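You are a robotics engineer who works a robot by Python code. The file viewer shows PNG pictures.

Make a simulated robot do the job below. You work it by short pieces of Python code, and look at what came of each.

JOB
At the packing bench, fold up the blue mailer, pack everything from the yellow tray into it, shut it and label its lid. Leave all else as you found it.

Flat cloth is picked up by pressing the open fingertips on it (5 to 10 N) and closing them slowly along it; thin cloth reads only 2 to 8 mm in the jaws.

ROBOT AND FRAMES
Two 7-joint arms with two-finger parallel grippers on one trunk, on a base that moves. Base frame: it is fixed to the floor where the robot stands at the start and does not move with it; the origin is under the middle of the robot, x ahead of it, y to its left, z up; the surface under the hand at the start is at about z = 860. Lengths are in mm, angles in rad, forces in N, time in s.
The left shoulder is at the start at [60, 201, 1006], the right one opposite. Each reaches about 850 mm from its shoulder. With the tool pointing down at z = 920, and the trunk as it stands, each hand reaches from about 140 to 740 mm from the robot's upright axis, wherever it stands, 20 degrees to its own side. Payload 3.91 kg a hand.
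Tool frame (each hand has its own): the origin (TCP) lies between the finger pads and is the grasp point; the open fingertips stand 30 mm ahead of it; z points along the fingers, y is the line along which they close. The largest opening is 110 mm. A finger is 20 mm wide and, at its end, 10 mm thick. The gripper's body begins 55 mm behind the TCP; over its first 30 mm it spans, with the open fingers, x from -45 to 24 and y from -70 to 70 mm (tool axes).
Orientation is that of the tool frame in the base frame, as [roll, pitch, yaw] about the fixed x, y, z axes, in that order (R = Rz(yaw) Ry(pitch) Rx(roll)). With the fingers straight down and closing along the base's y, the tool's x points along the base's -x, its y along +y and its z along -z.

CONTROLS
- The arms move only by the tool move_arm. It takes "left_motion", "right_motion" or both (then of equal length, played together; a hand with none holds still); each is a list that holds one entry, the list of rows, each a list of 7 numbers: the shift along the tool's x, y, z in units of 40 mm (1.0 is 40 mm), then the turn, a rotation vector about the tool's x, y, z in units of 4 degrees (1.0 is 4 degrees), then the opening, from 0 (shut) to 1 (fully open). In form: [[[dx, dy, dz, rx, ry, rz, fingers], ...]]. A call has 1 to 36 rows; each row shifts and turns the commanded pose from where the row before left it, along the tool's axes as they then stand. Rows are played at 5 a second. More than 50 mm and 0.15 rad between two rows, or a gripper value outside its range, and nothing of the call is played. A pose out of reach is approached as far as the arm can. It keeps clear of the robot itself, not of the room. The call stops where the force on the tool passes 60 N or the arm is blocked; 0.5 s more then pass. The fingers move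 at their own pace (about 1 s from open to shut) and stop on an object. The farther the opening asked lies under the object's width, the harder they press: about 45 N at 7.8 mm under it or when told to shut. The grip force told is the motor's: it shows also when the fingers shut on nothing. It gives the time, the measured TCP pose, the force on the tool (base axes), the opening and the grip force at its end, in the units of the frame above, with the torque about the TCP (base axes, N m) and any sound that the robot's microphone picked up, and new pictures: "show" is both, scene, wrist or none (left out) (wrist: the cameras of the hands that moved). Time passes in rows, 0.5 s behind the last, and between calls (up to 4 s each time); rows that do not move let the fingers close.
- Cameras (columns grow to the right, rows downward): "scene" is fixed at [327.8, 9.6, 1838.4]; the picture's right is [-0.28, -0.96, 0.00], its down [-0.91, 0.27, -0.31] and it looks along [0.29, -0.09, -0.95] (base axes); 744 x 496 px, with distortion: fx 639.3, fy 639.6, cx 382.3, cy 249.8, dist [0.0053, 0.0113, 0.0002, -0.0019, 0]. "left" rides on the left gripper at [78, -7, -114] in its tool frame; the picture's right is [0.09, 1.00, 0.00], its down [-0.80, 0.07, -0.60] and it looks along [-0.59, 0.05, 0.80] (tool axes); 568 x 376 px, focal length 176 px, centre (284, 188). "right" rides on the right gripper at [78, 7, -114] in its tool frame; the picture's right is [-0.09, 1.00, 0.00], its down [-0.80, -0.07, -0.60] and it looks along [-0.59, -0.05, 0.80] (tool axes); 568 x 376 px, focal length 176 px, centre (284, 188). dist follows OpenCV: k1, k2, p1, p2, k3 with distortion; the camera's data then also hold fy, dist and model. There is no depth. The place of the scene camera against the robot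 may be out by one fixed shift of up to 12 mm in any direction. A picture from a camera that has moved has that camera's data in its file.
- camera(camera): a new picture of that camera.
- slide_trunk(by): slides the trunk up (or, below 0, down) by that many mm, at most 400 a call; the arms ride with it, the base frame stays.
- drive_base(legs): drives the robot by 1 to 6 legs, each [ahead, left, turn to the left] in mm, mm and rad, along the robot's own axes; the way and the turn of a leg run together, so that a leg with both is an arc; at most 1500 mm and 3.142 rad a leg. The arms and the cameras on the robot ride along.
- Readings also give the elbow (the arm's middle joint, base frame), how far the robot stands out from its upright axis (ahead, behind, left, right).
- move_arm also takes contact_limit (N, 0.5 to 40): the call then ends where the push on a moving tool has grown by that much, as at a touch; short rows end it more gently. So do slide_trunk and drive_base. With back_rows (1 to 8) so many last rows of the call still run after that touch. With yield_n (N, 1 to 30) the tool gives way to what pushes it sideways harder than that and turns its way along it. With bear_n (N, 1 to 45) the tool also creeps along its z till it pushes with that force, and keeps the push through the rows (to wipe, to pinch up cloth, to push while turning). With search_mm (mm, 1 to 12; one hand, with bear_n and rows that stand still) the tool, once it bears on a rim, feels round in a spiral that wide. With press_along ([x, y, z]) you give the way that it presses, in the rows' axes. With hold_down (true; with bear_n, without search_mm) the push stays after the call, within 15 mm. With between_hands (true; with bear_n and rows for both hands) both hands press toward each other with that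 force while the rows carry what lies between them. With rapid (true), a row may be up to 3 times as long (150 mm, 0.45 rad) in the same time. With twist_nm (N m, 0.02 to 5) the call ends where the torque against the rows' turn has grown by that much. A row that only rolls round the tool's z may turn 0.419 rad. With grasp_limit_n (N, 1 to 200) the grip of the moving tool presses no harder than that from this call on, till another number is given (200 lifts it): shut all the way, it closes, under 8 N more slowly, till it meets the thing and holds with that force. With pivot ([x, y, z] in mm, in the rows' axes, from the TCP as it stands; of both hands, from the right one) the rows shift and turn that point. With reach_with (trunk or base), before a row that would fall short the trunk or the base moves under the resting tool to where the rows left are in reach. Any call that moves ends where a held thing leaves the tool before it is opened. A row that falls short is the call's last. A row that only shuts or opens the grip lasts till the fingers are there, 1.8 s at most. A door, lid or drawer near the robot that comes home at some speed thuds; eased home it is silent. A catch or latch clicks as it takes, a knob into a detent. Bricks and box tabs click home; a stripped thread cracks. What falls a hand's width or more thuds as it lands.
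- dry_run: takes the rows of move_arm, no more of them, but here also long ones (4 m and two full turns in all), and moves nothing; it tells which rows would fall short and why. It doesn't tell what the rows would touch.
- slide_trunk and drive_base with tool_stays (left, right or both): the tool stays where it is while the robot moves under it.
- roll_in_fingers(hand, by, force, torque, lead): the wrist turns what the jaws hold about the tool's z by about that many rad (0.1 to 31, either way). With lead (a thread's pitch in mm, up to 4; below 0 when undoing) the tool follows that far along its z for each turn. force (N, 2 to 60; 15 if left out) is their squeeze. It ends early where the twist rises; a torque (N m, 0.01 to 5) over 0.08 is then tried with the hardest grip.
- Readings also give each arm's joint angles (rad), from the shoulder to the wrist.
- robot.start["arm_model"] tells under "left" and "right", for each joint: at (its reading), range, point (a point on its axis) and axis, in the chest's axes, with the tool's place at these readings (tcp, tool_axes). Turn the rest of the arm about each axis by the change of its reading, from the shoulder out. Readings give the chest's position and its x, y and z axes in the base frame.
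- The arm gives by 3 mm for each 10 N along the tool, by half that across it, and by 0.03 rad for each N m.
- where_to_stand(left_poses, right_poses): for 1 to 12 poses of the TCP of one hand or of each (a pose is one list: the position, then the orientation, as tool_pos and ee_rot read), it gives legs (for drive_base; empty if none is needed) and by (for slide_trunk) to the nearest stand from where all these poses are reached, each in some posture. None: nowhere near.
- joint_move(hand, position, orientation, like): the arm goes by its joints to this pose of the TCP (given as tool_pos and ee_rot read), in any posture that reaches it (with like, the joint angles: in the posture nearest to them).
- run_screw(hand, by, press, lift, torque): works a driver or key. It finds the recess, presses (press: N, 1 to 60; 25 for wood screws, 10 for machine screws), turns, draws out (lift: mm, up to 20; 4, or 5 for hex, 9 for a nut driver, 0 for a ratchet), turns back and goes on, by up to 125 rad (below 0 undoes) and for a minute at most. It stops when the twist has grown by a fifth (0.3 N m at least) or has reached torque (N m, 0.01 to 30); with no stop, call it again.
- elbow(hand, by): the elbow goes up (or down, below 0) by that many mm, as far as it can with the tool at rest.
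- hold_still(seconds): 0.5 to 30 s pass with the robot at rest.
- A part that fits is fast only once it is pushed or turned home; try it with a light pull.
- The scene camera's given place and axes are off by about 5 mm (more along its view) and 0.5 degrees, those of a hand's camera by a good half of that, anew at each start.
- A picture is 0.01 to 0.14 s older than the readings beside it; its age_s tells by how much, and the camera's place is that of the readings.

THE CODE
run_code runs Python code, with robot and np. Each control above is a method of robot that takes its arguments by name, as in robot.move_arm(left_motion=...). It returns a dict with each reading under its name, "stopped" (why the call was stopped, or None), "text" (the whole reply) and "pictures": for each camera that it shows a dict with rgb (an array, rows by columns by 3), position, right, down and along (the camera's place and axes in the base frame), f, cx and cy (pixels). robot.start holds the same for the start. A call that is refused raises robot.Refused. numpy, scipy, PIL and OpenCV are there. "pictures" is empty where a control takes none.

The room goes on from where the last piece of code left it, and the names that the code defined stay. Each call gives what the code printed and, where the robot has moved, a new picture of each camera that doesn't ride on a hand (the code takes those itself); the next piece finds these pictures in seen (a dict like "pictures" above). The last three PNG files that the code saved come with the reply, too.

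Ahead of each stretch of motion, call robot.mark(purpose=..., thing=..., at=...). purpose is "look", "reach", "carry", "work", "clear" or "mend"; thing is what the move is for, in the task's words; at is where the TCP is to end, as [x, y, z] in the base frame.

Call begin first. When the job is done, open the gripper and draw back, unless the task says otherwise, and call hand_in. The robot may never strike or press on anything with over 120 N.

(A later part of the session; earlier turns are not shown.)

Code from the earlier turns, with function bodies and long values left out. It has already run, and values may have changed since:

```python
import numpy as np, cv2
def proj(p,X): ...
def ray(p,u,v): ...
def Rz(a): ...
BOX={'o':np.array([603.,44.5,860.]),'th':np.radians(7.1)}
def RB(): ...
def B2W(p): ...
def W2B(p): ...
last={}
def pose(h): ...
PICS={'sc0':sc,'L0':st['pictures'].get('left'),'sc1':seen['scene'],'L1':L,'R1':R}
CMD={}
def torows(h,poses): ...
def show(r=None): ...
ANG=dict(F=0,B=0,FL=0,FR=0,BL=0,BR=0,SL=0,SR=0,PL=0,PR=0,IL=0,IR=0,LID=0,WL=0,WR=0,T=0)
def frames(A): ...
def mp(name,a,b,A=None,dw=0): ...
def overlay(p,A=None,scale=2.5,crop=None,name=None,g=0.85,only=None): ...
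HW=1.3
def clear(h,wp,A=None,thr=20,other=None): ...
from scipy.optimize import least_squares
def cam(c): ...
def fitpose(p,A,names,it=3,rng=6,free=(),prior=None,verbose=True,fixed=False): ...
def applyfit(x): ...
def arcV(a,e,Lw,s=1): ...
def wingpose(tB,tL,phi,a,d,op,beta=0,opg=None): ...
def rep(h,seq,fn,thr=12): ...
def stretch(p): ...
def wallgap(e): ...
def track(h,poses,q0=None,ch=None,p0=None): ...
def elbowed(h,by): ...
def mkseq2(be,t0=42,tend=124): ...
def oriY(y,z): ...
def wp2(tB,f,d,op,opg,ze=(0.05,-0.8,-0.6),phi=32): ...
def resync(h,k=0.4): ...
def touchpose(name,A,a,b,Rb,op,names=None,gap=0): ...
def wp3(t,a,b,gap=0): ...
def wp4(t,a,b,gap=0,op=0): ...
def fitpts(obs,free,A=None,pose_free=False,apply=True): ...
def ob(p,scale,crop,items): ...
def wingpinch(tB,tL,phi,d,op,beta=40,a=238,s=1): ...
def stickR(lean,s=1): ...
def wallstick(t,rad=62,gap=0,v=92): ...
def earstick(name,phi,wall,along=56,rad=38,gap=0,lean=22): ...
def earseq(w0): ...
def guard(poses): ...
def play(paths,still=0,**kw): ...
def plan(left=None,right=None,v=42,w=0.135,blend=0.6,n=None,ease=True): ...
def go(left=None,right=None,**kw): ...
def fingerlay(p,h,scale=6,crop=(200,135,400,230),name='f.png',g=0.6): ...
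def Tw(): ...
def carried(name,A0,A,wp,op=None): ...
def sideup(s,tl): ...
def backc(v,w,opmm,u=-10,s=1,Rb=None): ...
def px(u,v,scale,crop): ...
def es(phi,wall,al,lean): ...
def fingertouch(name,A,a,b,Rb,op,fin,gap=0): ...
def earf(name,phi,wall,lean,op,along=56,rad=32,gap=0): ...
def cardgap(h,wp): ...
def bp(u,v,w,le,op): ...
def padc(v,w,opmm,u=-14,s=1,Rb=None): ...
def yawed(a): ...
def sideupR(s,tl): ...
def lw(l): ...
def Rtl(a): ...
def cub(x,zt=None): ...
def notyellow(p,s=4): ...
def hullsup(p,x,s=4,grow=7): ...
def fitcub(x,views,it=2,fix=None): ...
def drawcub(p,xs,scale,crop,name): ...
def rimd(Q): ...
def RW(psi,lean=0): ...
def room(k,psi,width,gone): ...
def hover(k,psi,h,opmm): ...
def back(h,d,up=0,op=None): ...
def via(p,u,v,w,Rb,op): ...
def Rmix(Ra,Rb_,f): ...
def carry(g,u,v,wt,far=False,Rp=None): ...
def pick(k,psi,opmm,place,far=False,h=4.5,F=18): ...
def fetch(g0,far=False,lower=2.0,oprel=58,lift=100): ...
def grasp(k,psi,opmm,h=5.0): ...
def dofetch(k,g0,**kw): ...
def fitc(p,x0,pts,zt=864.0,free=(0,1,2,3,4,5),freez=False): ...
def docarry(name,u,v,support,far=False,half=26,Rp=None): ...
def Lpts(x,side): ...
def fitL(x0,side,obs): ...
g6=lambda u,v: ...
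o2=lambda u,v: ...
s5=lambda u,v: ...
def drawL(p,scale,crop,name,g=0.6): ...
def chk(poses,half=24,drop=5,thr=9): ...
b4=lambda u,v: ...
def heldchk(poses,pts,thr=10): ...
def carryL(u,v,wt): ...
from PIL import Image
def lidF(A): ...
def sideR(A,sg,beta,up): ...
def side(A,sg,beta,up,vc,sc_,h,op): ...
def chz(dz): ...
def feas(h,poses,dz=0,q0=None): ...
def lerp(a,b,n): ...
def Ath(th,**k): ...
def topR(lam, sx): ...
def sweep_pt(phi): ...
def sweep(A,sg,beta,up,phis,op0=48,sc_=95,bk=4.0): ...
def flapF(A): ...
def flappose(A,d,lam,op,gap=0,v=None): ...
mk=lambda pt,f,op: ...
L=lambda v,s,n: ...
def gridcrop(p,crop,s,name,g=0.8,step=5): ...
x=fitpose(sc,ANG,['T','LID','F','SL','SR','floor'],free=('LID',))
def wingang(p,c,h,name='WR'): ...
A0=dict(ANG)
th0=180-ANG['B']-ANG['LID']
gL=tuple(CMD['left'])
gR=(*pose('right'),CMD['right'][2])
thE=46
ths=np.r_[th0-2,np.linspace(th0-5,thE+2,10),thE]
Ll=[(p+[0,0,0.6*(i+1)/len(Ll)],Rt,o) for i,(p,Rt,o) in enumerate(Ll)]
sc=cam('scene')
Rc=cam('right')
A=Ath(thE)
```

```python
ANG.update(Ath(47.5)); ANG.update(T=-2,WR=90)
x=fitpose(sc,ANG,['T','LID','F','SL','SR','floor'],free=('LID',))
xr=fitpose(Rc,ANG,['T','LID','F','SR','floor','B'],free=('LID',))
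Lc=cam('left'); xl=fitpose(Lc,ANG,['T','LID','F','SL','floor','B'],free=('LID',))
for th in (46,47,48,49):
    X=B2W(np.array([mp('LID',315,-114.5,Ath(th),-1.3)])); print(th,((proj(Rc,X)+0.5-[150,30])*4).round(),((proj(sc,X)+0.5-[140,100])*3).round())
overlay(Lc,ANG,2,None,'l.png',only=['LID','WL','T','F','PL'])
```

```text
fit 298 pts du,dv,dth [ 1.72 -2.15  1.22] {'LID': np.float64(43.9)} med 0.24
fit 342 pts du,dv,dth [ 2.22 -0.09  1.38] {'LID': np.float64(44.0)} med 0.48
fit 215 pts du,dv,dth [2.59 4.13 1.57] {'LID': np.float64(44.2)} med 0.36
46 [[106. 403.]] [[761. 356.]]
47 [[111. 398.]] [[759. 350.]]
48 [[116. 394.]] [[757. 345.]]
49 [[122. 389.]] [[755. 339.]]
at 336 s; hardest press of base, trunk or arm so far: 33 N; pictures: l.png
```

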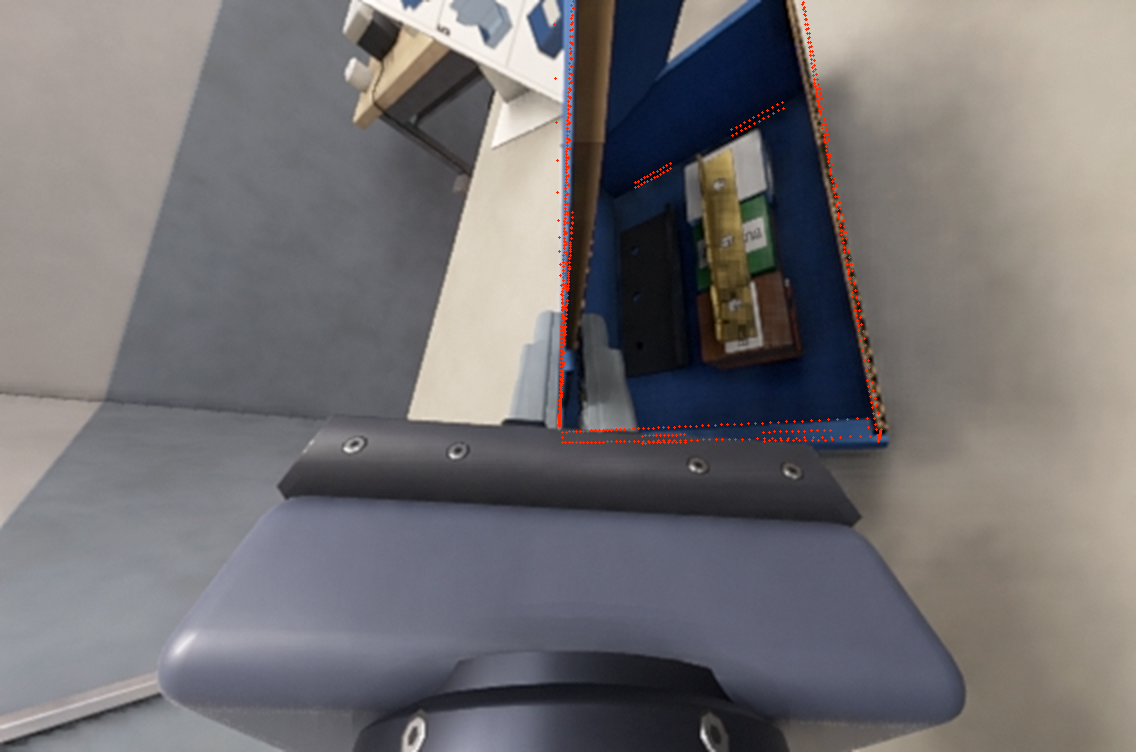

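```python
applyfit([2.1,0.0,1.35]); ANG.update(LID=44.0); A=dict(ANG); th1=180-ANG['B']-ANG['LID']; VF=-6; OPF=55
from scipy.optimize import brentq
def backgap(A,wp):
    Rb=RB().T@wp[1]; sgn=np.sign(Rb[0,1]); c=W2B(wp[0]+wp[1]@np.array([0,sgn*(wp[2]*55+5),25])); O,s_,v_,n_=lidF(A)
    return -(c-O)@n_-6.5,(c-O)@s_
taus=np.array([-2,6,16,28,40,52,64,75,85,93,100,104,106]); ds=np.interp(taus,[0,106],[54,46]); FS=[]
for t,d in zip(taus,ds):
    At=dict(A,T=t); g=np.interp(t,[80,106],[6,2.0])
    lam=brentq(lambda l:backgap(At,flappose(At,d,l,OPF))[0]-g,-80,50); lam=max(lam,13 if t<95 else -90)
    FS.append(flappose(At,d,lam,OPF)); print(t,round(lam,1),np.round(backgap(At,FS[-1]),1),{k:v for k,v in clear('right',FS[-1],At,14,tuple(CMD['left'])).items()})
preF=flappose(dict(A,T=-2),54,13,OPF,gap=12); R0=CMD['right'][1]
mk=lambda pt,f,op:(lambda Rw:(B2W(pt)-30*Rw[:,2],Rw,op/110))(Rmix(R0,preF[1],f))
wr=[mk((38,-120,240),0.4,OPF),mk((-8,-50,272),0.85,OPF),preF]
CMD['right'][2]=OPF/110
Rr=plan(right=wr,v=38,blend=0.5)['right']
for r_ in Rr: print(W2B(r_[0]+30*r_[1][:,2]).round(),clear('right',r_,A,18,tuple(CMD['left'])))
print(feas('right',Rr+FS)[0],robot.dry_run(right_motion=[torows('right',Rr+FS)])['text'])
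```

```text
-2 13 [ 58.  179.4] {'f-/T': -1}
6 13 [ 50.5 179.6] {'f-/T': -1}
16 13 [ 41.3 178.2] {'f-/T': -1}
28 13 [ 31.  174.6] {'f-/T': -1}
40 13 [ 21.8 168.9] {'f-/T': -1}
52 13 [ 14.2 161.7] {'f+/LID': 13, 'f+/T': 13, 'f-/T': 0}
64 13 [  8.3 153.1] {'f+/LID': 7, 'f+/T': 9, 'f-/T': 0}
75 15.5 [  6. 147.] {'f+/LID': 4, 'f+/T': 10, 'f-/T': -1}
85 17.6 [  5.2 140.9] {'f+/LID': 4, 'f+/T': 12, 'f-/T': -1}
93 16.0 [  4.  132.7] {'f+/LID': 2, 'f-/T': -1}
100 13.3 [  2.9 124.3] {'f+/LID': 1, 'f-/T': -1}
104 11.4 [  2.3 119.3] {'f+/LID': 1, 'f-/T': -1}
106 10.3 [  2.  116.7] {'f+/LID': 0, 'f-/T': -1}
[  55. -145.  201.] {}
[  47. -133.  219.] {}
[  37. -118.  238.] {}
[ 22. -95. 251.] {}
[  5. -70. 262.] {}
[ -8. -43. 265.] {}
[-13. -20. 255.] {'f-/T': 17}
[-16.  -6. 247.] {'f-/T': 10}
{'err': np.float64(0.1), 'margin': np.float64(0.5), 'wall': 664, 'q': [-0.82, 0.49, -0.38, 1.78, -0.2, 0.9, 1.82]} every row is in reach
at 336 s; hardest press of base, trunk or arm so far: 33 N; pictures: scene
```

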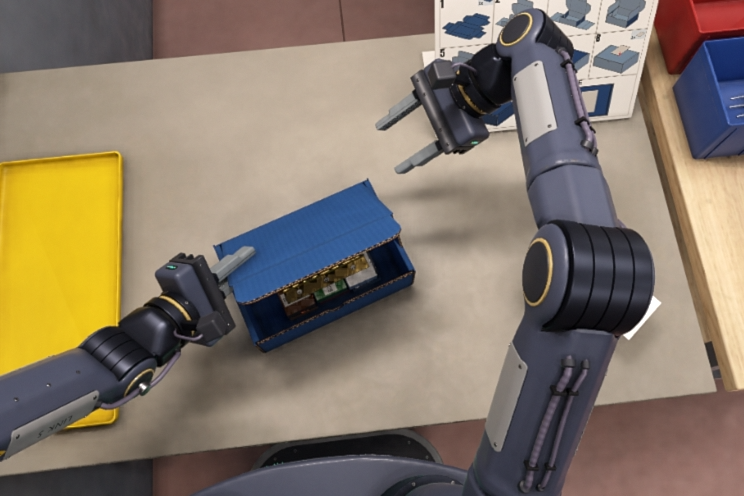

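```python
OPF=56; CMD['right'][2]=OPF/110; FS=[]
for t,d in zip(taus,ds):
    At=dict(A,T=t); g=np.interp(t,[80,106],[6,2.0])
    lam=brentq(lambda l:backgap(At,flappose(At,d,l,OPF))[0]-g,-80,50); lam=max(lam,15 if t<95 else -90); FS.append(flappose(At,d,lam,OPF))
preF=flappose(dict(A,T=-2),54,15,OPF,gap=10)
wr=[mk((38,-120,240),0.4,OPF),mk((-8,-50,270),0.85,OPF),preF]
Rr=plan(right=wr,v=38,blend=0.5)['right']
robot.mark(purpose='reach',thing="mailer's tuck flap",at=preF[0].round().tolist())
r=play({'right':Rr})
robot.mark(purpose='work',thing="mailer's tuck flap",at=FS[-1][0].round().tolist())
r=play({'right':FS},contact_limit=16,show='wrist')
sc=cam('scene'); Rc=cam('right'); Lc=cam('left'); ANG.update(T=106)
overlay(Rc,ANG,2,None,'r.png',only=['LID','T','F','PR']); overlay(Lc,ANG,2,None,'l.png',only=['LID','T','F','PL'])
```

```text
left tip [ 20.8  76.8 139.1] z [ 0.414 -0.774 -0.479] x [-0.57 -0.63  0.53] F [-0.1 -1.3  1.1] M [0.13 0.06 0.04] w 7.7 g 37.9 err [-0.6  0.7 -0.9] q [ 0.01  0.36  0.1   2.37  2.39  0.49 -0.92]
right tip [-14.6  -3.9 249.5] z [ 0.26   0.001 -0.966] x [0. 1. 0.] F [-0.2  0.1 -0.4] M [-0.01  0.    0.01] w 56.0 g 0.0 err [2.2 2.  2.2] q [-0.9   0.36 -0.37  1.64 -0.25  1.1   1.86]
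t 338.5 stopped: None ["right joints allow a turn about the tool's z of: [2.269, -5.061]", 'hardest press of base, trunk or arm so far: 33 N', 'stops so far: 3, the hardest at 74 N']
left tip [ 20.9  77.3 139.4] z [ 0.415 -0.773 -0.48 ] x [-0.57 -0.63  0.53] F [2.4 0.8 0.7] M [0.14 0.02 0.17] w 7.3 g 38.3 err [-0.6  1.2 -0.6] q [ 0.01  0.36  0.1   2.37  2.39  0.49 -0.92]
right tip [-24.1  -4.9 160.3] z [ 0.145  0.002 -0.989] x [-0.  1.  0.] F [-3.  -0.   3.6] M [0.01 0.19 0.03] w 56.1 g 1.1 err [-1.3  1.   4.2] q [-0.8   0.48 -0.36  1.75 -0.2   0.95  1.82]
t 343.3 stopped: None ["right joints allow a turn about the tool's z of: [2.269, -5.411]", 'hardest press of base, trunk or arm so far: 33 N', 'stops so far: 3, the hardest at 74 N']
at 343 s; hardest press of base, trunk or arm so far: 33 N; pictures: scene, r.png, l.png
```

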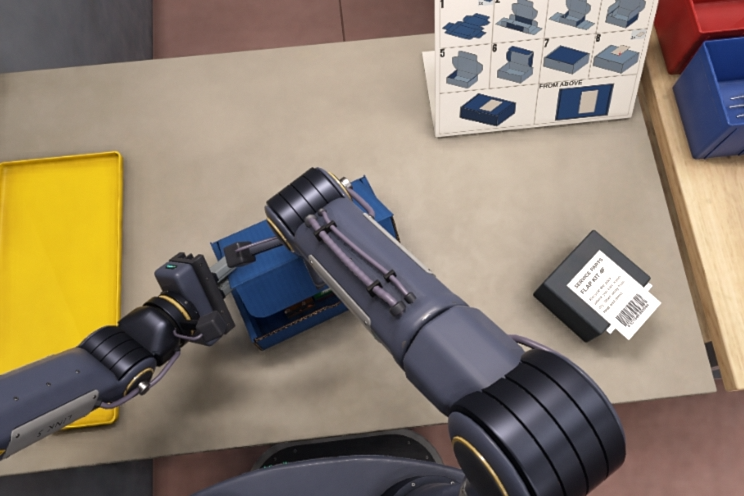

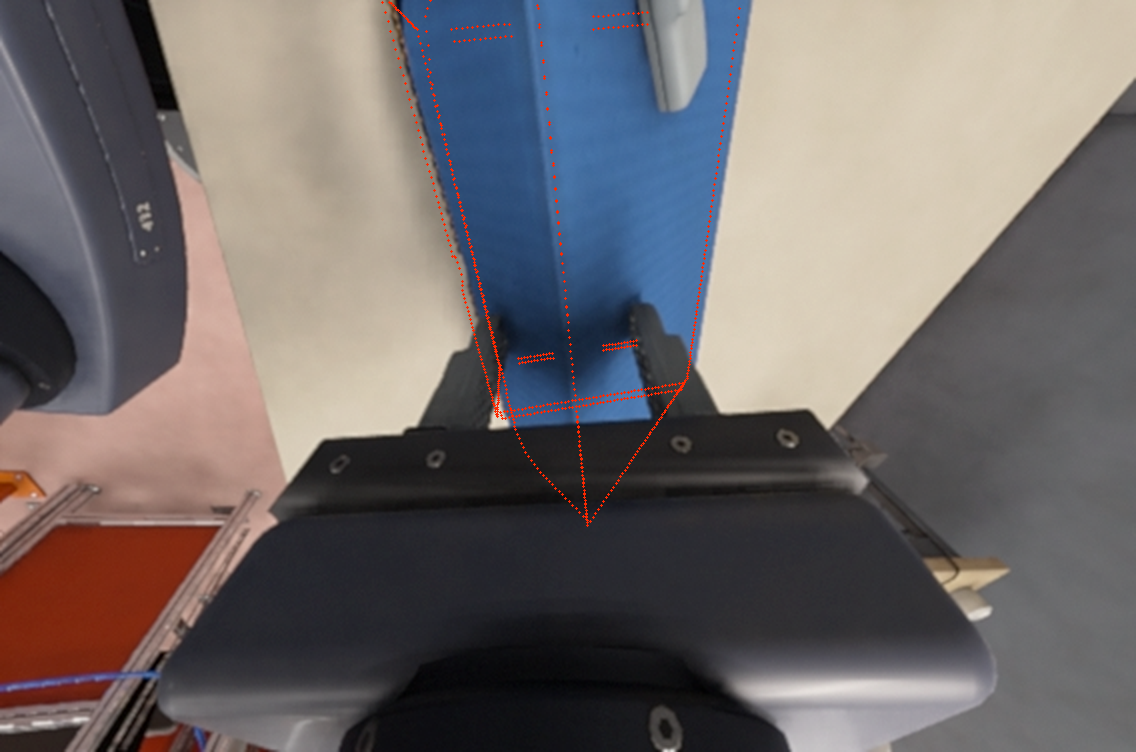

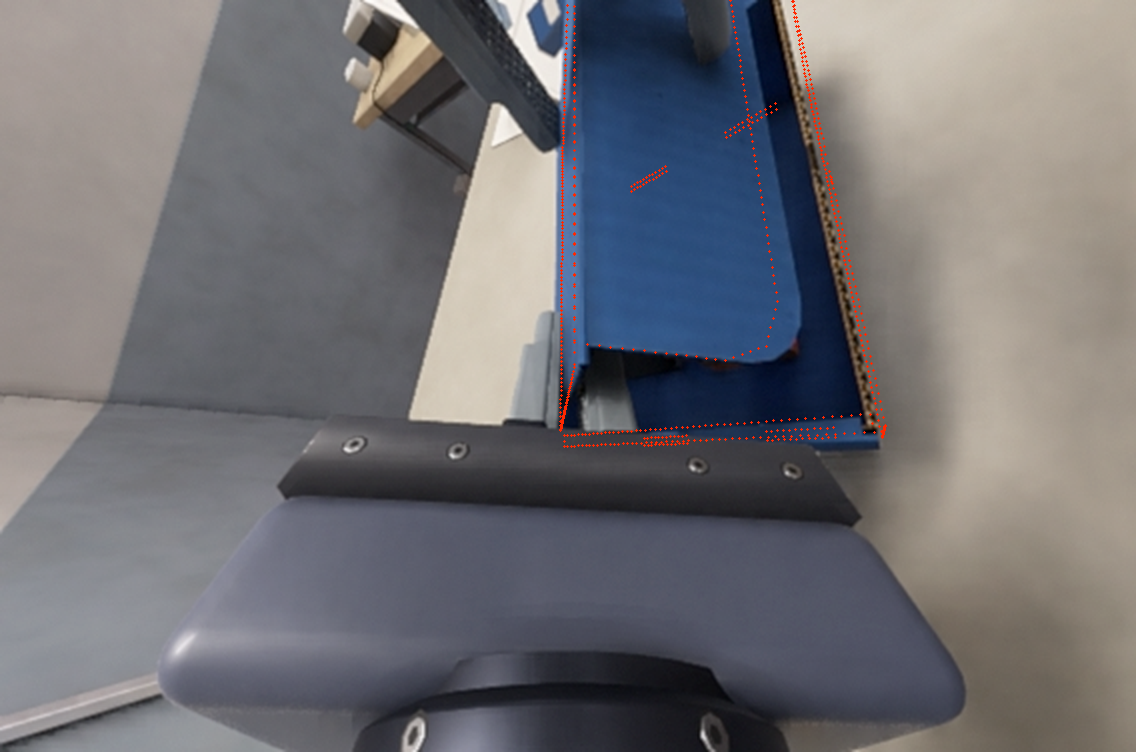

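```python
PICS['lab2']=sc
def edgefit(obs,A,free=('LID','T'),w0=(0.05,0.3,0.1)):
    "obs: (picture,panel,(a0,b0),(a1,b1),dw,pixel)"
    def f(x):
        A2=dict(A); A2.update({k:A[k]+x[3+i] for i,k in enumerate(free)}); T=frames(A2); out=[]
        for p,k,e0,e1,dw,uv in obs:
            X=np.array([(T[k]@np.array([*e,HW+dw,1]))[:3] for e in (e0,e1)])
            X=BOX['o']+RB()@np.array([x[0],x[1],0])+X@Rz(BOX['th']+np.radians(x[2])).T
            nrm=np.cross(X[0]-p['position'],X[1]-p['position']); nrm/=np.linalg.norm(nrm)
            out.append(nrm@ray(p,*uv)/np.linalg.norm(ray(p,*uv))*p['f'])
        return np.r_[out,x[:3]*w0]
    s=least_squares(f,np.zeros(3+len(free))); print('du,dv,dth',s.x[:3].round(1),{k:round(A[k]+s.x[3+i],1) for i,k in enumerate(free)},'res',s.fun[:len(obs)].round(1)); return s.x
gridcrop(Lc,(270,0,450,235),5,'l.png',0.7,10); gridcrop(Rc,(180,0,390,220),5,'r.png',0.7,10)
x=fitpose(sc,ANG,['LID','F','SL','SR','floor','B'],free=('LID',))
xr=fitpose(Rc,ANG,['LID','F','floor','B'],free=())
xl=fitpose(Lc,ANG,['LID','F','SL','floor','B'],free=('LID',))
```

```text
fit 220 pts du,dv,dth [5.62 2.95 0.2 ] {'LID': np.float64(41.5)} med 0.51
fit 122 pts du,dv,dth [  5.83 -18.86   0.1 ] {} med 0.16
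fit 260 pts du,dv,dth [6.64 4.77 0.7 ] {'LID': np.float64(47.0)} med 0.23
at 343 s; hardest press of base, trunk or arm so far: 33 N; pictures: l.png, r.png
```

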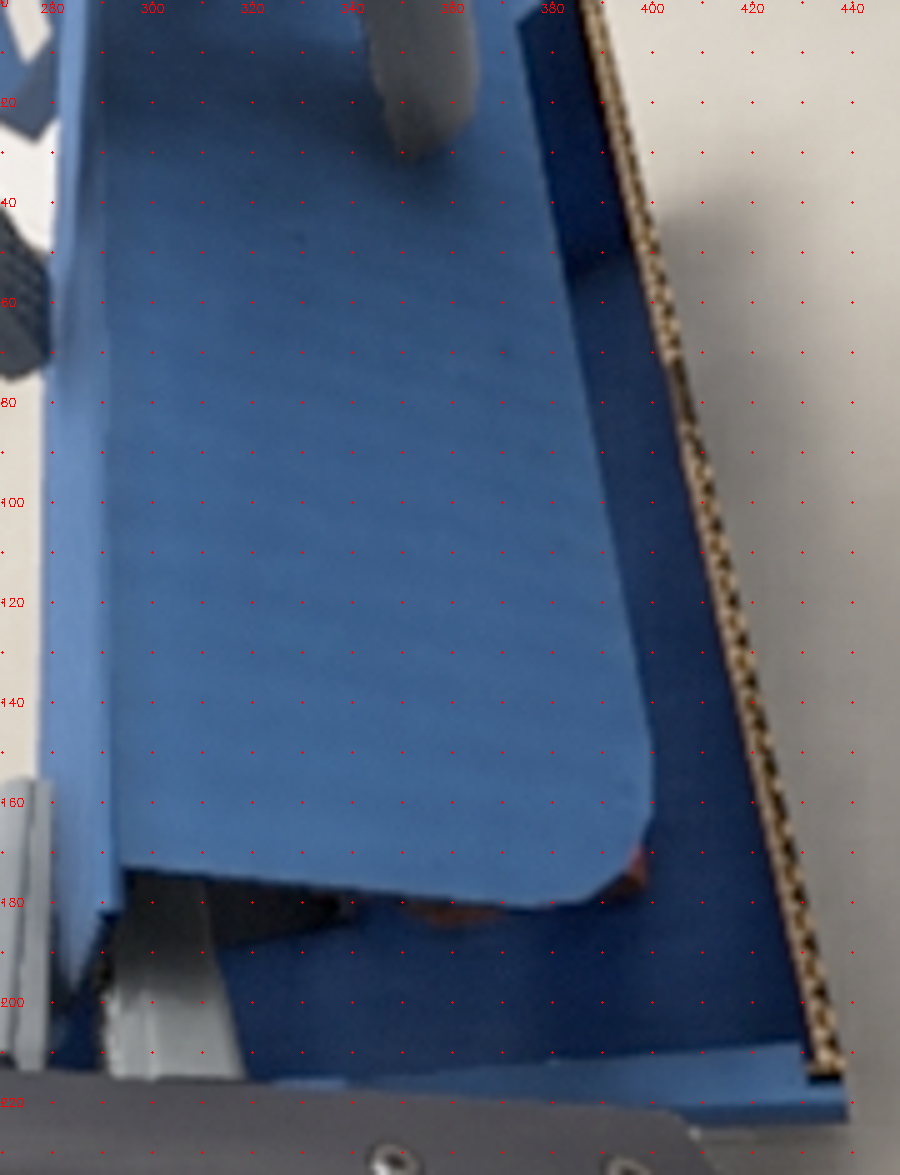

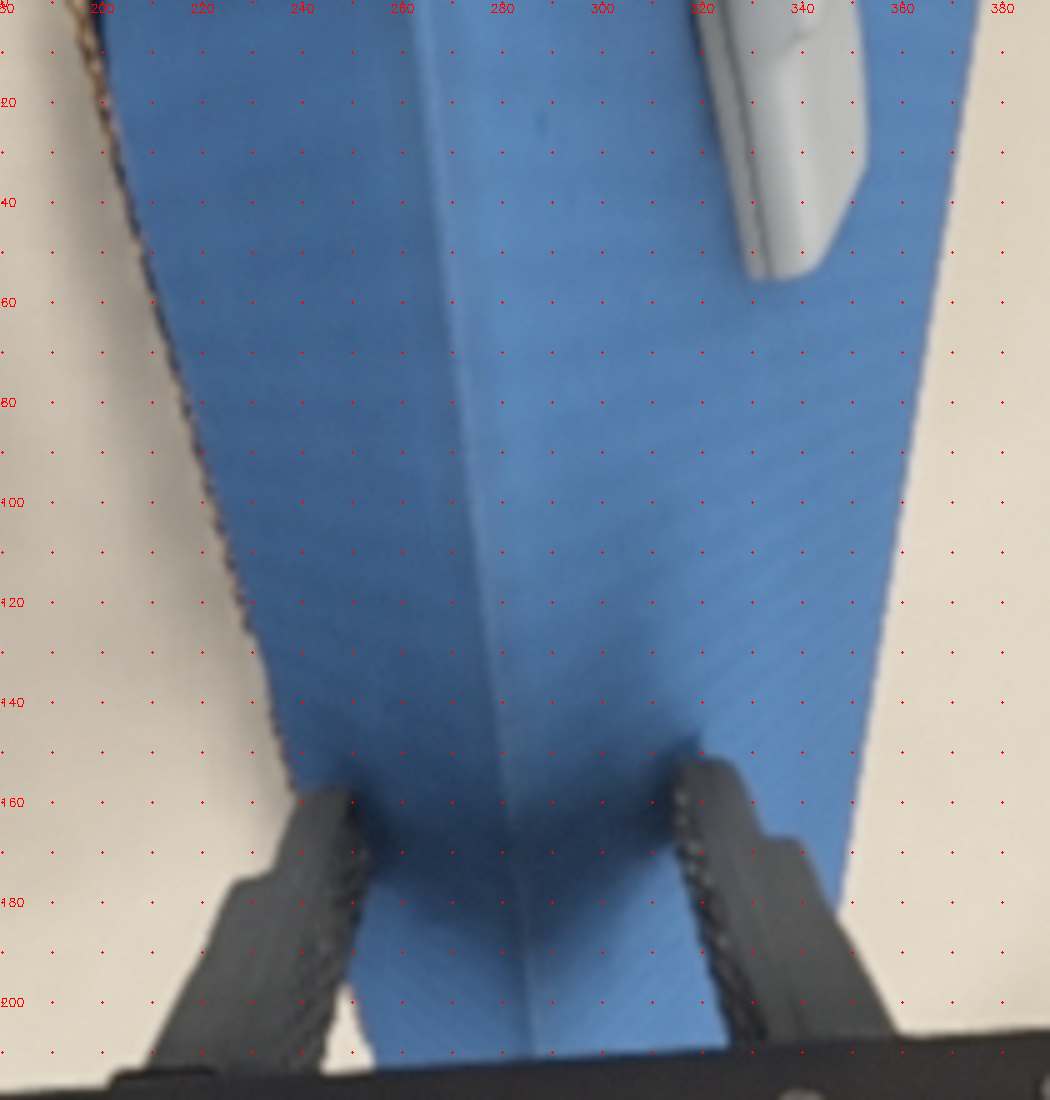

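```python
FE=('T',(383.5,-87),(383.5,87),-1.3); FH=('T',(315,-87),(315,87),-1.3); WT=('F',(-156,-100),(-156,100),0); LB=('LID',(156.5,-100),(156.5,100),-1.3)
obs=[(Lc,*FE,uv) for uv in [(373.5,10),(387,80),(398,140)]]+[(Lc,*FH,uv) for uv in [(291,80),(293.5,170)]]+[(Lc,*WT,uv) for uv in [(388,0),(419,140),(434,210)]]+[(Lc,*LB,uv) for uv in [(282,0),(277.5,160)]]
obs+=[(Rc,*FE,uv) for uv in [(201,0),(211,55),(222,100),(234,140)]]+[(Rc,*FH,uv) for uv in [(262,0),(270.5,70),(281,160)]]+[(Rc,*LB,uv) for uv in [(375.5,0),(360,100),(348,180)]]
x=edgefit(obs,ANG)
x2=edgefit(obs[:10],ANG); x3=edgefit(obs[10:],ANG)
```

```text
du,dv,dth [ 4.1 -0.   0. ] {'LID': np.float64(46.3), 'T': np.float64(99.9)} res [ 0.6 -0.3 -0.7  1.5  0.4  1.4  0.6  0.3 -1.9 -0.2  2.3 -0.5 -1.2  0.1
 -1.5 -0.9 -0.   0.1  0.1  0.4]
du,dv,dth [4.6 0.  0.1] {'LID': np.float64(46.2), 'T': np.float64(99.1)} res [ 0.6 -0.  -0.4  0.7 -0.5  1.   0.2 -0.  -2.2 -0.4]
du,dv,dth [4.4 0.  0. ] {'LID': np.float64(46.7), 'T': np.float64(100.0)} res [ 2.1 -0.7 -1.3 -0.1 -0.7 -0.   0.8 -0.1 -0.1  0.3]
at 343 s; hardest press of base, trunk or arm so far: 33 N; pictures: none, as the robot has not moved
```

```python
applyfit([4.4,0.5,0.1]); ANG.update(LID=46.4,T=99.8); A=dict(ANG)
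def tips(wp):
    Rb=RB().T@wp[1]; sg=np.sign(Rb[0,1]); return [W2B(wp[0]+wp[1]@np.array([0,k*sg*(wp[2]*55+5),25])) for k in (-1,1)]
def cagest(A,wp):
    Hf,f,m=flapF(A); F_,B_=tips(wp); g,s=backgap(A,wp); z=RB().T@wp[1][:,2]
    return dict(d=round((F_-Hf)@f,1),gapF=round((F_-Hf)@m-6.5,1),gapB=round(g,1),s=round(s,1),lam=round(np.degrees(np.arctan2(z[0],-z[2])),1))
mR=(*pose('right'),last['right_grip_width']/110); st=cagest(A,mR); print(st)
At=dict(A,T=108)
for op in (56,52,50,48):
    lam=brentq(lambda l:backgap(At,flappose(At,st['d'],l,op,st['gapF']))[0]-(st['gapF']+0.3),-60,50); print(op,round(lam,1),cagest(At,flappose(At,st['d'],lam,op,st['gapF'])))
oldL=list(CMD['left']); l0=(oldL[0],oldL[1],24/110); CMD['left']=list(l0)
wl=[side(A,1,40,True,88,93,28,48),side(A,1,40,True,120,95,36,48),side(A,1,40,True,150,108,30,48),side(A,1,40,True,185,130,24,48)]
Ll=[l0]+plan(left=wl,v=24,blend=0.45)['left']; CMD['left']=oldL
for l_ in Ll: print(W2B(l_[0]+30*l_[1][:,2]).round(),{k:v for k,v in clear('left',l_,At,16,mR).items() if not k.endswith('WL')})
print(feas('left',Ll)[0],robot.dry_run(left_motion=[torows('left',Ll)])['text'])
```

```text
{'d': np.float64(39.5), 'gapF': np.float64(3.3), 'gapB': np.float64(5.4), 's': np.float64(121.3), 'lam': np.float64(8.3)}
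56 5.9 {'d': np.float64(39.5), 'gapF': np.float64(3.3), 'gapB': np.float64(3.6), 's': np.float64(113.4), 'lam': np.float64(5.9)}
52 10.6 {'d': np.float64(39.5), 'gapF': np.float64(3.3), 'gapB': np.float64(3.6), 's': np.float64(119.9), 'lam': np.float64(10.6)}
50 13.4 {'d': np.float64(39.5), 'gapF': np.float64(3.3), 'gapB': np.float64(3.6), 's': np.float64(123.5), 'lam': np.float64(13.4)}
48 16.6 {'d': np.float64(39.5), 'gapF': np.float64(3.3), 'gapB': np.float64(3.6), 's': np.float64(127.4), 'lam': np.float64(16.6)}
[ 17.  75. 140.] {'f+/LID': 8, 'f+/T': 15, 'f-/LID': 10, 'body/LID': 12}
[ 17.  87. 136.] {'f-/LID': 15}
[ 15. 106. 132.] {'f-/LID': 16}
[ 11. 128. 132.] {'f-/LID': 14}
[  7. 148. 139.] {}
[  2. 168. 149.] {}
[ -3. 183. 157.] {}
[ -6. 191. 162.] {}
{'err': np.float64(0.2), 'margin': np.float64(0.15), 'wall': 137, 'q': [0.33, 0.04, -0.02, 2.51, 1.69, 0.65, -0.48]} every row is in reach
at 343 s; hardest press of base, trunk or arm so far: 33 N; pictures: scene
```

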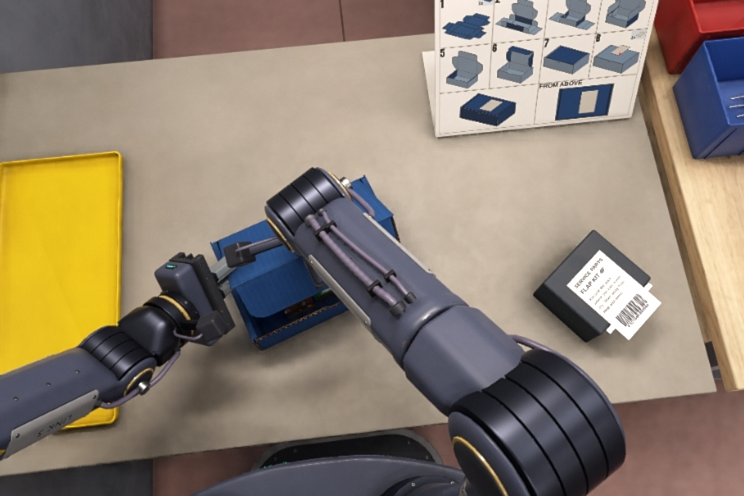

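```python
lam=brentq(lambda l:backgap(At,flappose(At,st['d'],l,56,st['gapF']))[0]-2.2,-60,50); tg=flappose(At,st['d'],lam,56,st['gapF'],v=tips(mR)[0][1]); print(lam)
def delta(h,tg,m=None):
    "commanded pose that should bring the measured pose to tg"
    m=m or pose(h); return (CMD[h][0]+tg[0]-m[0],tg[1]@m[1].T@CMD[h][1],CMD[h][2])
cg=delta('right',tg); print((cg[0]-CMD['right'][0])@RB())
robot.mark(purpose='work',thing="mailer's tuck flap",at=cg[0].round().tolist())
r=play({'right':lerp(tuple(CMD['right']),cg,2)},contact_limit=12)
assert not r['stopped']
Ll=Ll[:-1]
robot.mark(purpose='clear',thing="mailer's left wing",at=Ll[-1][0].round().tolist())
r=play({'left':Ll},grasp_limit_n=200); print('wall',wallgap(np.array(last['left_elbow'])))
sc=cam('scene'); Rc=cam('right'); Lc=cam('left'); ANG.update(T=108,WL=92)
overlay(Rc,ANG,2,None,'r.png',only=['LID','T','F']); overlay(Lc,ANG,4,(200,0,450,230),'l.png',only=['LID','T','F','PL','WL'])
```

```text
4.022162088195082
[ 6.2545297   0.01157031 -6.32280652]
left tip [ 16.4  77.2 139. ] z [ 0.414 -0.774 -0.48 ] x [-0.57 -0.63  0.53] F [2.5 1.  0.1] M [ 0.18 -0.08  0.24] w 7.3 g 37.7 err [-0.8  1.6 -1. ] q [ 0.01  0.36  0.1   2.37  2.39  0.49 -0.92]
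right tip [-23.1  -5.1 153.6] z [ 0.08   0.001 -0.997] x [0. 1. 0.] F [-1.4 -1.   5.8] M [0.06 0.12 0.01] w 56.5 g 3.0 err [-0.1  1.3  4.1] q [-0.77  0.54 -0.35  1.68 -0.17  1.03  1.79]
t 344.2 stopped: None ["right joints allow a turn about the tool's z of: [2.269, -5.411]", 'hardest press of base, trunk or arm so far: 33 N', 'stops so far: 3, the hardest at 74 N']
left tip [ -5.  185.  157.4] z [ 0.464 -0.765 -0.446] x [-0.55 -0.64  0.54] F [-0.1  0.2 -0.2] M [0.05 0.01 0.07] w 48.1 g 0.1 err [-2.3  2.1 -0.1] q [ 0.3   0.07 -0.02  2.52  1.78  0.64 -0.56]
right tip [-24.1  -5.7 152.6] z [ 0.082 -0.    -0.997] x [0. 1. 0.] F [-2.9  1.2  4. ] M [-0.01 -0.02  0.  ] w 56.6 g 4.1 err [-1.2  0.7  3.1] q [-0.77  0.55 -0.35  1.68 -0.17  1.02  1.79]
t 346.5 stopped: None ["left joints allow a turn about the tool's z of: [2.443, -3.491]", 'hardest press of base, trunk or arm so far: 33 N', 'stops so far: 3, the hardest at 74 N']
wall 143.79850000000005
at 347 s; hardest press of base, trunk or arm so far: 33 N; pictures: scene, r.png, l.png
```

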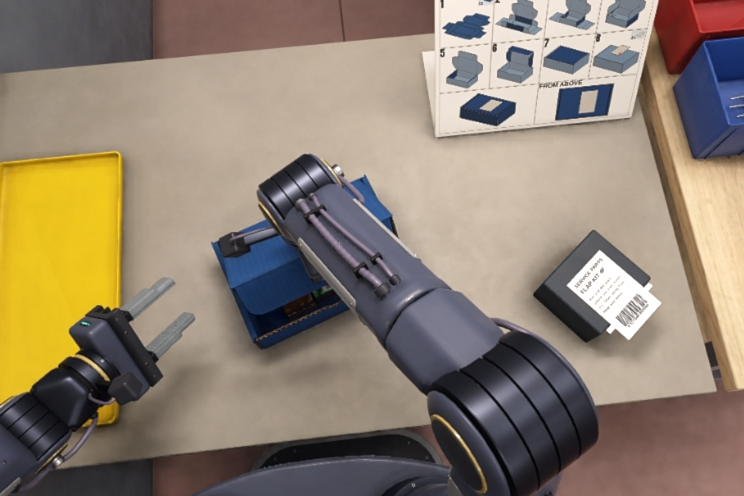

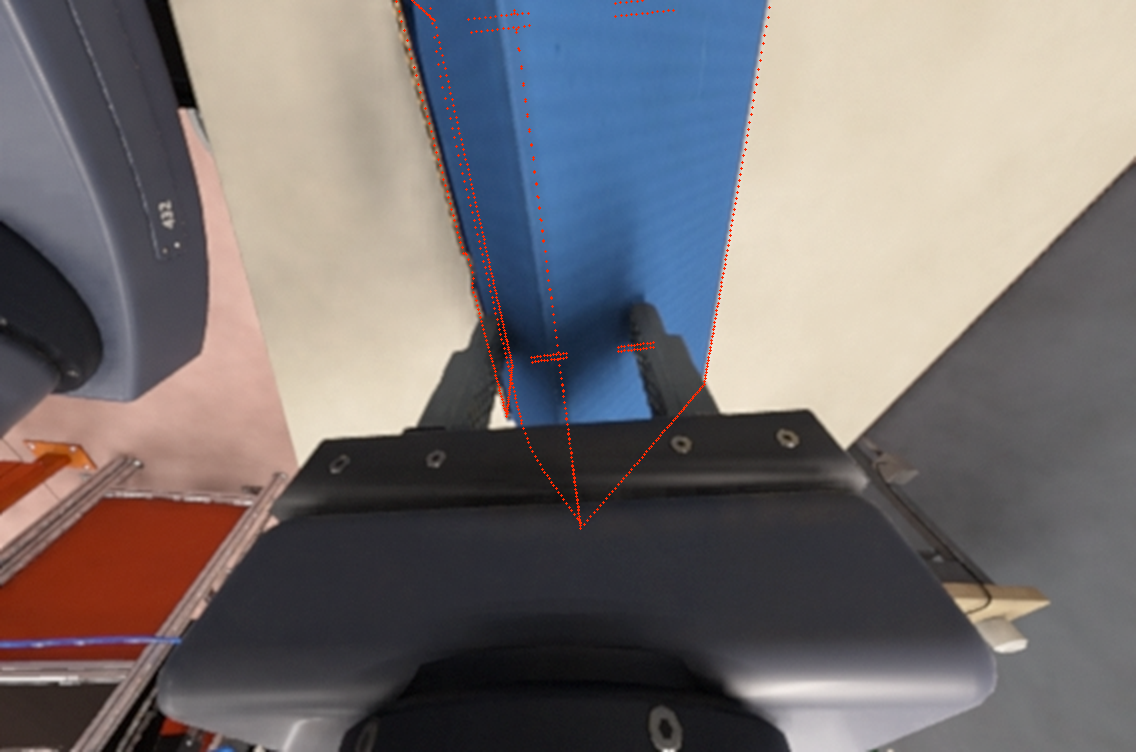

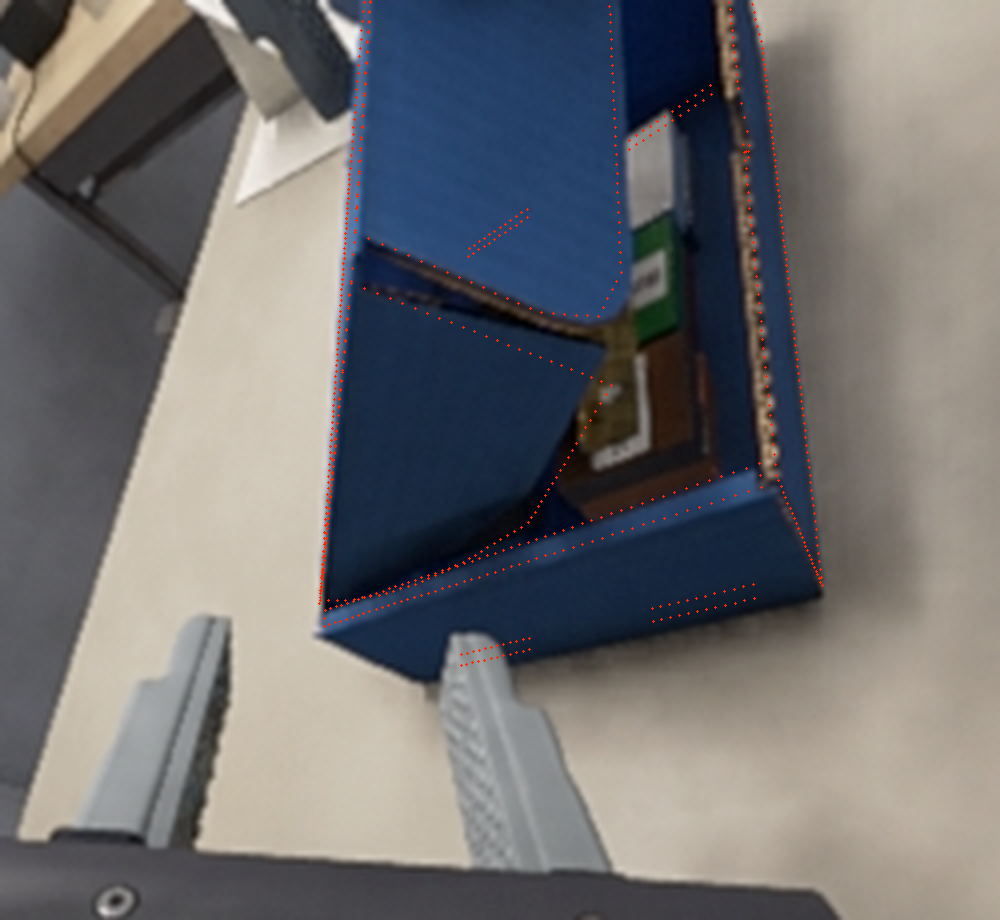

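```python
SE=('T',(320,109),(360,109),-1.3)
obs=[(Lc,*FE,uv) for uv in [(355.4,0),(357.4,50),(357.9,68.6)]]+[(Lc,*WT,uv) for uv in [(380.9,4.9),(387.9,69.9),(392.4,117.4)]]
obs+=[(Rc,*FE,uv) for uv in [(206.5,0),(216,50),(226,100)]]+[(Rc,*FH,uv) for uv in [(248.5,0),(260,75),(272.5,175)]]+[(Rc,*LB,uv) for uv in [(383.3,0),(361,130)]]+[(Rc,*WT,uv) for uv in [(199.5,0),(213,55),(226.5,110)]]
x=edgefit(obs,ANG)
xs=fitpose(sc,ANG,['F','SL','SR','floor','B'],free=())
mR=(*pose('right'),last['right_grip_width']/110); print(cagest(dict(ANG,LID=ANG['LID']+x[3],T=ANG['T']+x[4]),mR))
gridcrop(Rc,(190,0,300,130),8,'r.png',0.7,5);
```

```text
du,dv,dth [-1.4  0.  -0.8] {'LID': np.float64(47.2), 'T': np.float64(105.9)} res [ 1.1  1.   1.1  1.8  0.9  0.4  1.  -0.5 -2.2 -0.9  0.2 -0.5 -1.9 -1.
  0.8  0.6  0.3]
fit 173 pts du,dv,dth [1.44 1.28 0.01] {} med 0.25
{'d': np.float64(39.0), 'gapF': np.float64(1.0), 'gapB': np.float64(3.6), 's': np.float64(110.6), 'lam': np.float64(4.7)}
at 347 s; hardest press of base, trunk or arm so far: 33 N; pictures: r.png
```

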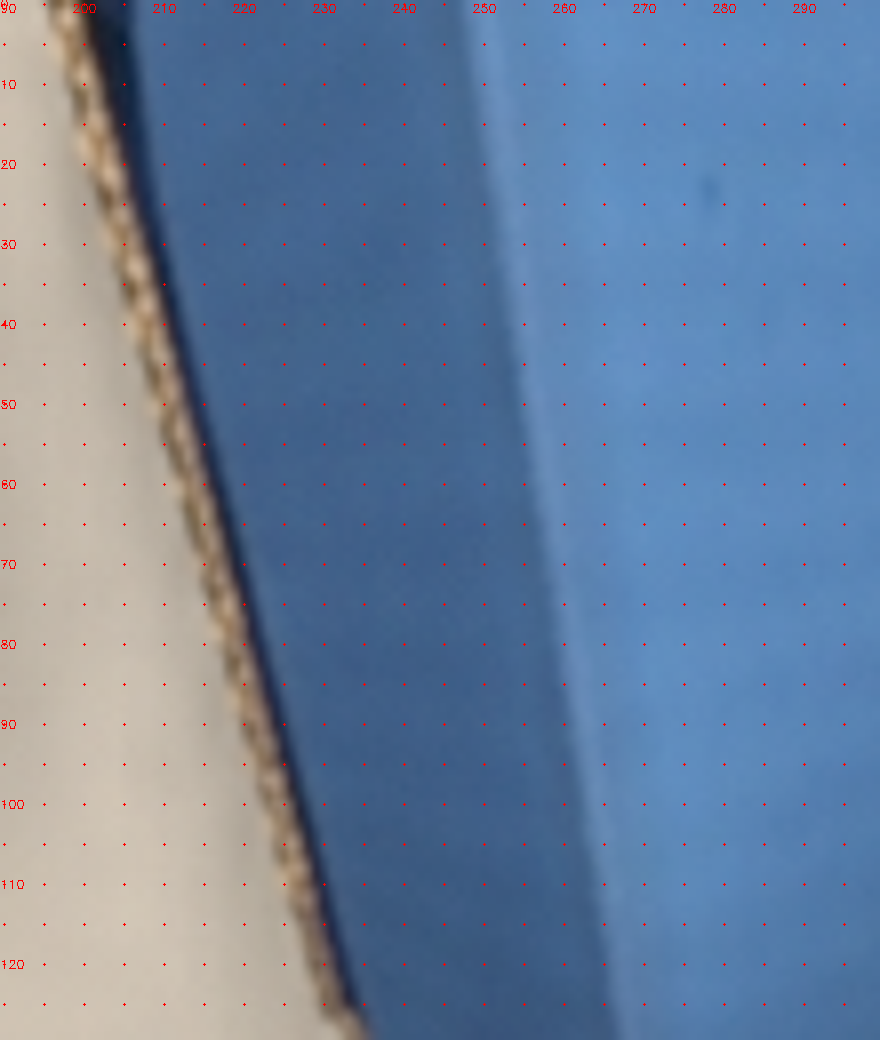

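```python
ANG.update(LID=47.1,T=106,WL=105); A0=dict(ANG); th1=180-ANG['B']-ANG['LID']
ths=np.r_[th1-1.5,np.linspace(th1-4.5,20.5,7),19]
Rr=[delta('right',carried('LID',A0,Ath(t),mR)) for t in ths]
gL=(*pose('left'),CMD['left'][2]); print(clear('right',carried('LID',A0,Ath(19),mR),Ath(19),14,gL))
print(feas('right',Rr)[0]); d=robot.dry_run(right_motion=[torows('right',Rr)]); print(d['text']); assert 'every row' in d['text']
robot.mark(purpose='work',thing="mailer's lid and tuck flap",at=Rr[-1][0].round().tolist())
r=play({'right':Rr},contact_limit=8)
sc=cam('scene'); Rc=cam('right'); Lc=cam('left')
overlay(Rc,Ath(19),2,None,'r.png',only=['LID','T','F']); overlay(Lc,Ath(19),4,(200,0,450,230),'l.png',only=['LID','T','F','PL'])
```

```text
{'f+/LID': 2, 'f-/F': 6, 'f-/T': -1}
{'err': np.float64(0.1), 'margin': np.float64(0.45), 'wall': 644, 'q': [-1.03, 0.48, -0.62, 2.2, -0.48, 0.21, 2.13]}
every row is in reach
left tip [ -5.  185.2 157.7] z [ 0.463 -0.765 -0.448] x [-0.55 -0.64  0.53] F [-0.2  0.3  0.3] M [-0.02 -0.01 -0.01] w 48.1 g 0.0 err [-2.3  2.3  0.3] q [ 0.3   0.07 -0.02  2.51  1.77  0.64 -0.55]
right tip [-40.4  -6.  114.2] z [ 0.428 -0.004 -0.904] x [ 0.01  1.   -0.  ] F [-0.5 -0.5  2.9] M [ 0.05 -0.1   0.03] w 56.6 g 1.8 err [ 6.2  0.5 16.6] q [-0.96  0.44 -0.52  2.11 -0.42  0.39  2.05]
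t 349.6 stopped: stopped in row 8 (right hand): the force on the tool changed by as much as was asked; the commanded pose now lies on the row's line, as far along as the tool got ["right joints allow a turn about the tool's z of: [2.269, -5.585]", 'hardest press of base, trunk or arm so far: 33 N', 'stops so far: 3, the hardest at 74 N', "stopped in row 8 (right hand): the force on the tool changed by as much as was asked; the commanded pose now lies on the row's line, as far along as the tool got"]
at 350 s; hardest press of base, trunk or arm so far: 33 N; pictures: scene, r.png, l.png
```

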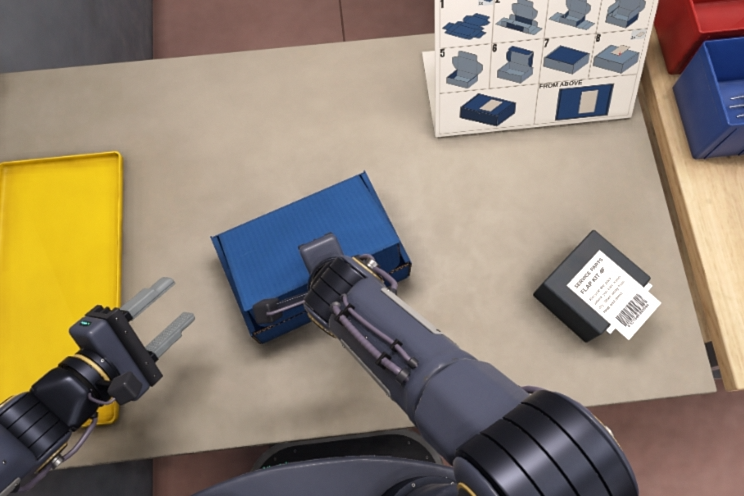

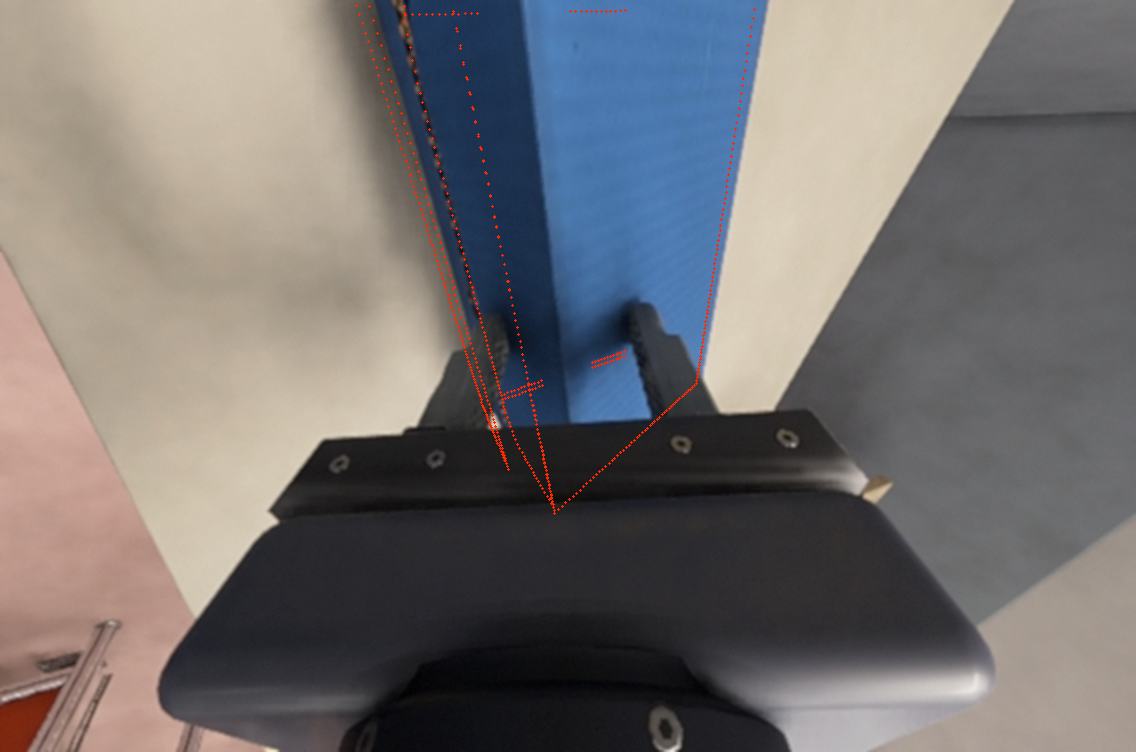

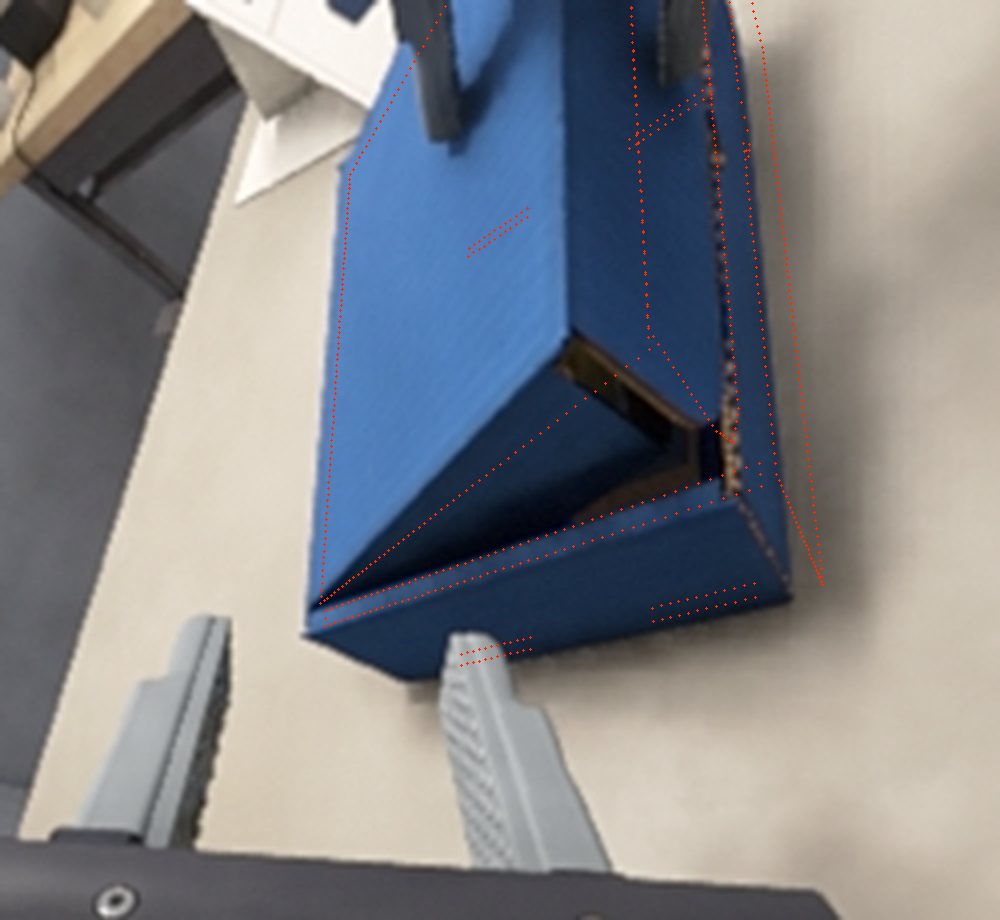

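```python
ANG.update(Ath(25.5)); ANG.update(T=100)
applyfit([7,0,0]); xs=fitpose(sc,ANG,['F','SL','SR','floor','B','LID'],free=())
xl=fitpose(Lc,ANG,['F','SL','floor','B','LID'],free=()); xr=fitpose(Rc,ANG,['F','floor','B','LID'],free=())
gridcrop(Lc,(330,0,410,135),9,'l.png',0.6,5); gridcrop(Rc,(180,0,290,130),8,'r.png',0.6,5); show()
```

```text
fit 309 pts du,dv,dth [ 2.5  -0.47 -0.48] {} med 0.27
fit 303 pts du,dv,dth [ 0.84  1.6  -0.33] {} med 0.23
fit 137 pts du,dv,dth [ 0.07 25.66 -0.54] {} med 0.02
left tip [-12.  185.2 157.7] z [ 0.463 -0.765 -0.448] x [-0.55 -0.64  0.53] F [-0.2  0.3  0.3] M [-0.02 -0.01 -0.01] w 48.1 g 0.0 err [-2.3  2.3  0.3] q [ 0.3   0.07 -0.02  2.51  1.77  0.64 -0.55]
right tip [-47.4  -6.  114.2] z [ 0.428 -0.004 -0.904] x [ 0.01  1.   -0.  ] F [-0.5 -0.5  2.9] M [ 0.05 -0.1   0.03] w 56.6 g 1.8 err [0. 0. 0.] q [-0.96  0.44 -0.52  2.11 -0.42  0.39  2.05]
at 350 s; hardest press of base, trunk or arm so far: 33 N; pictures: l.png, r.png
```

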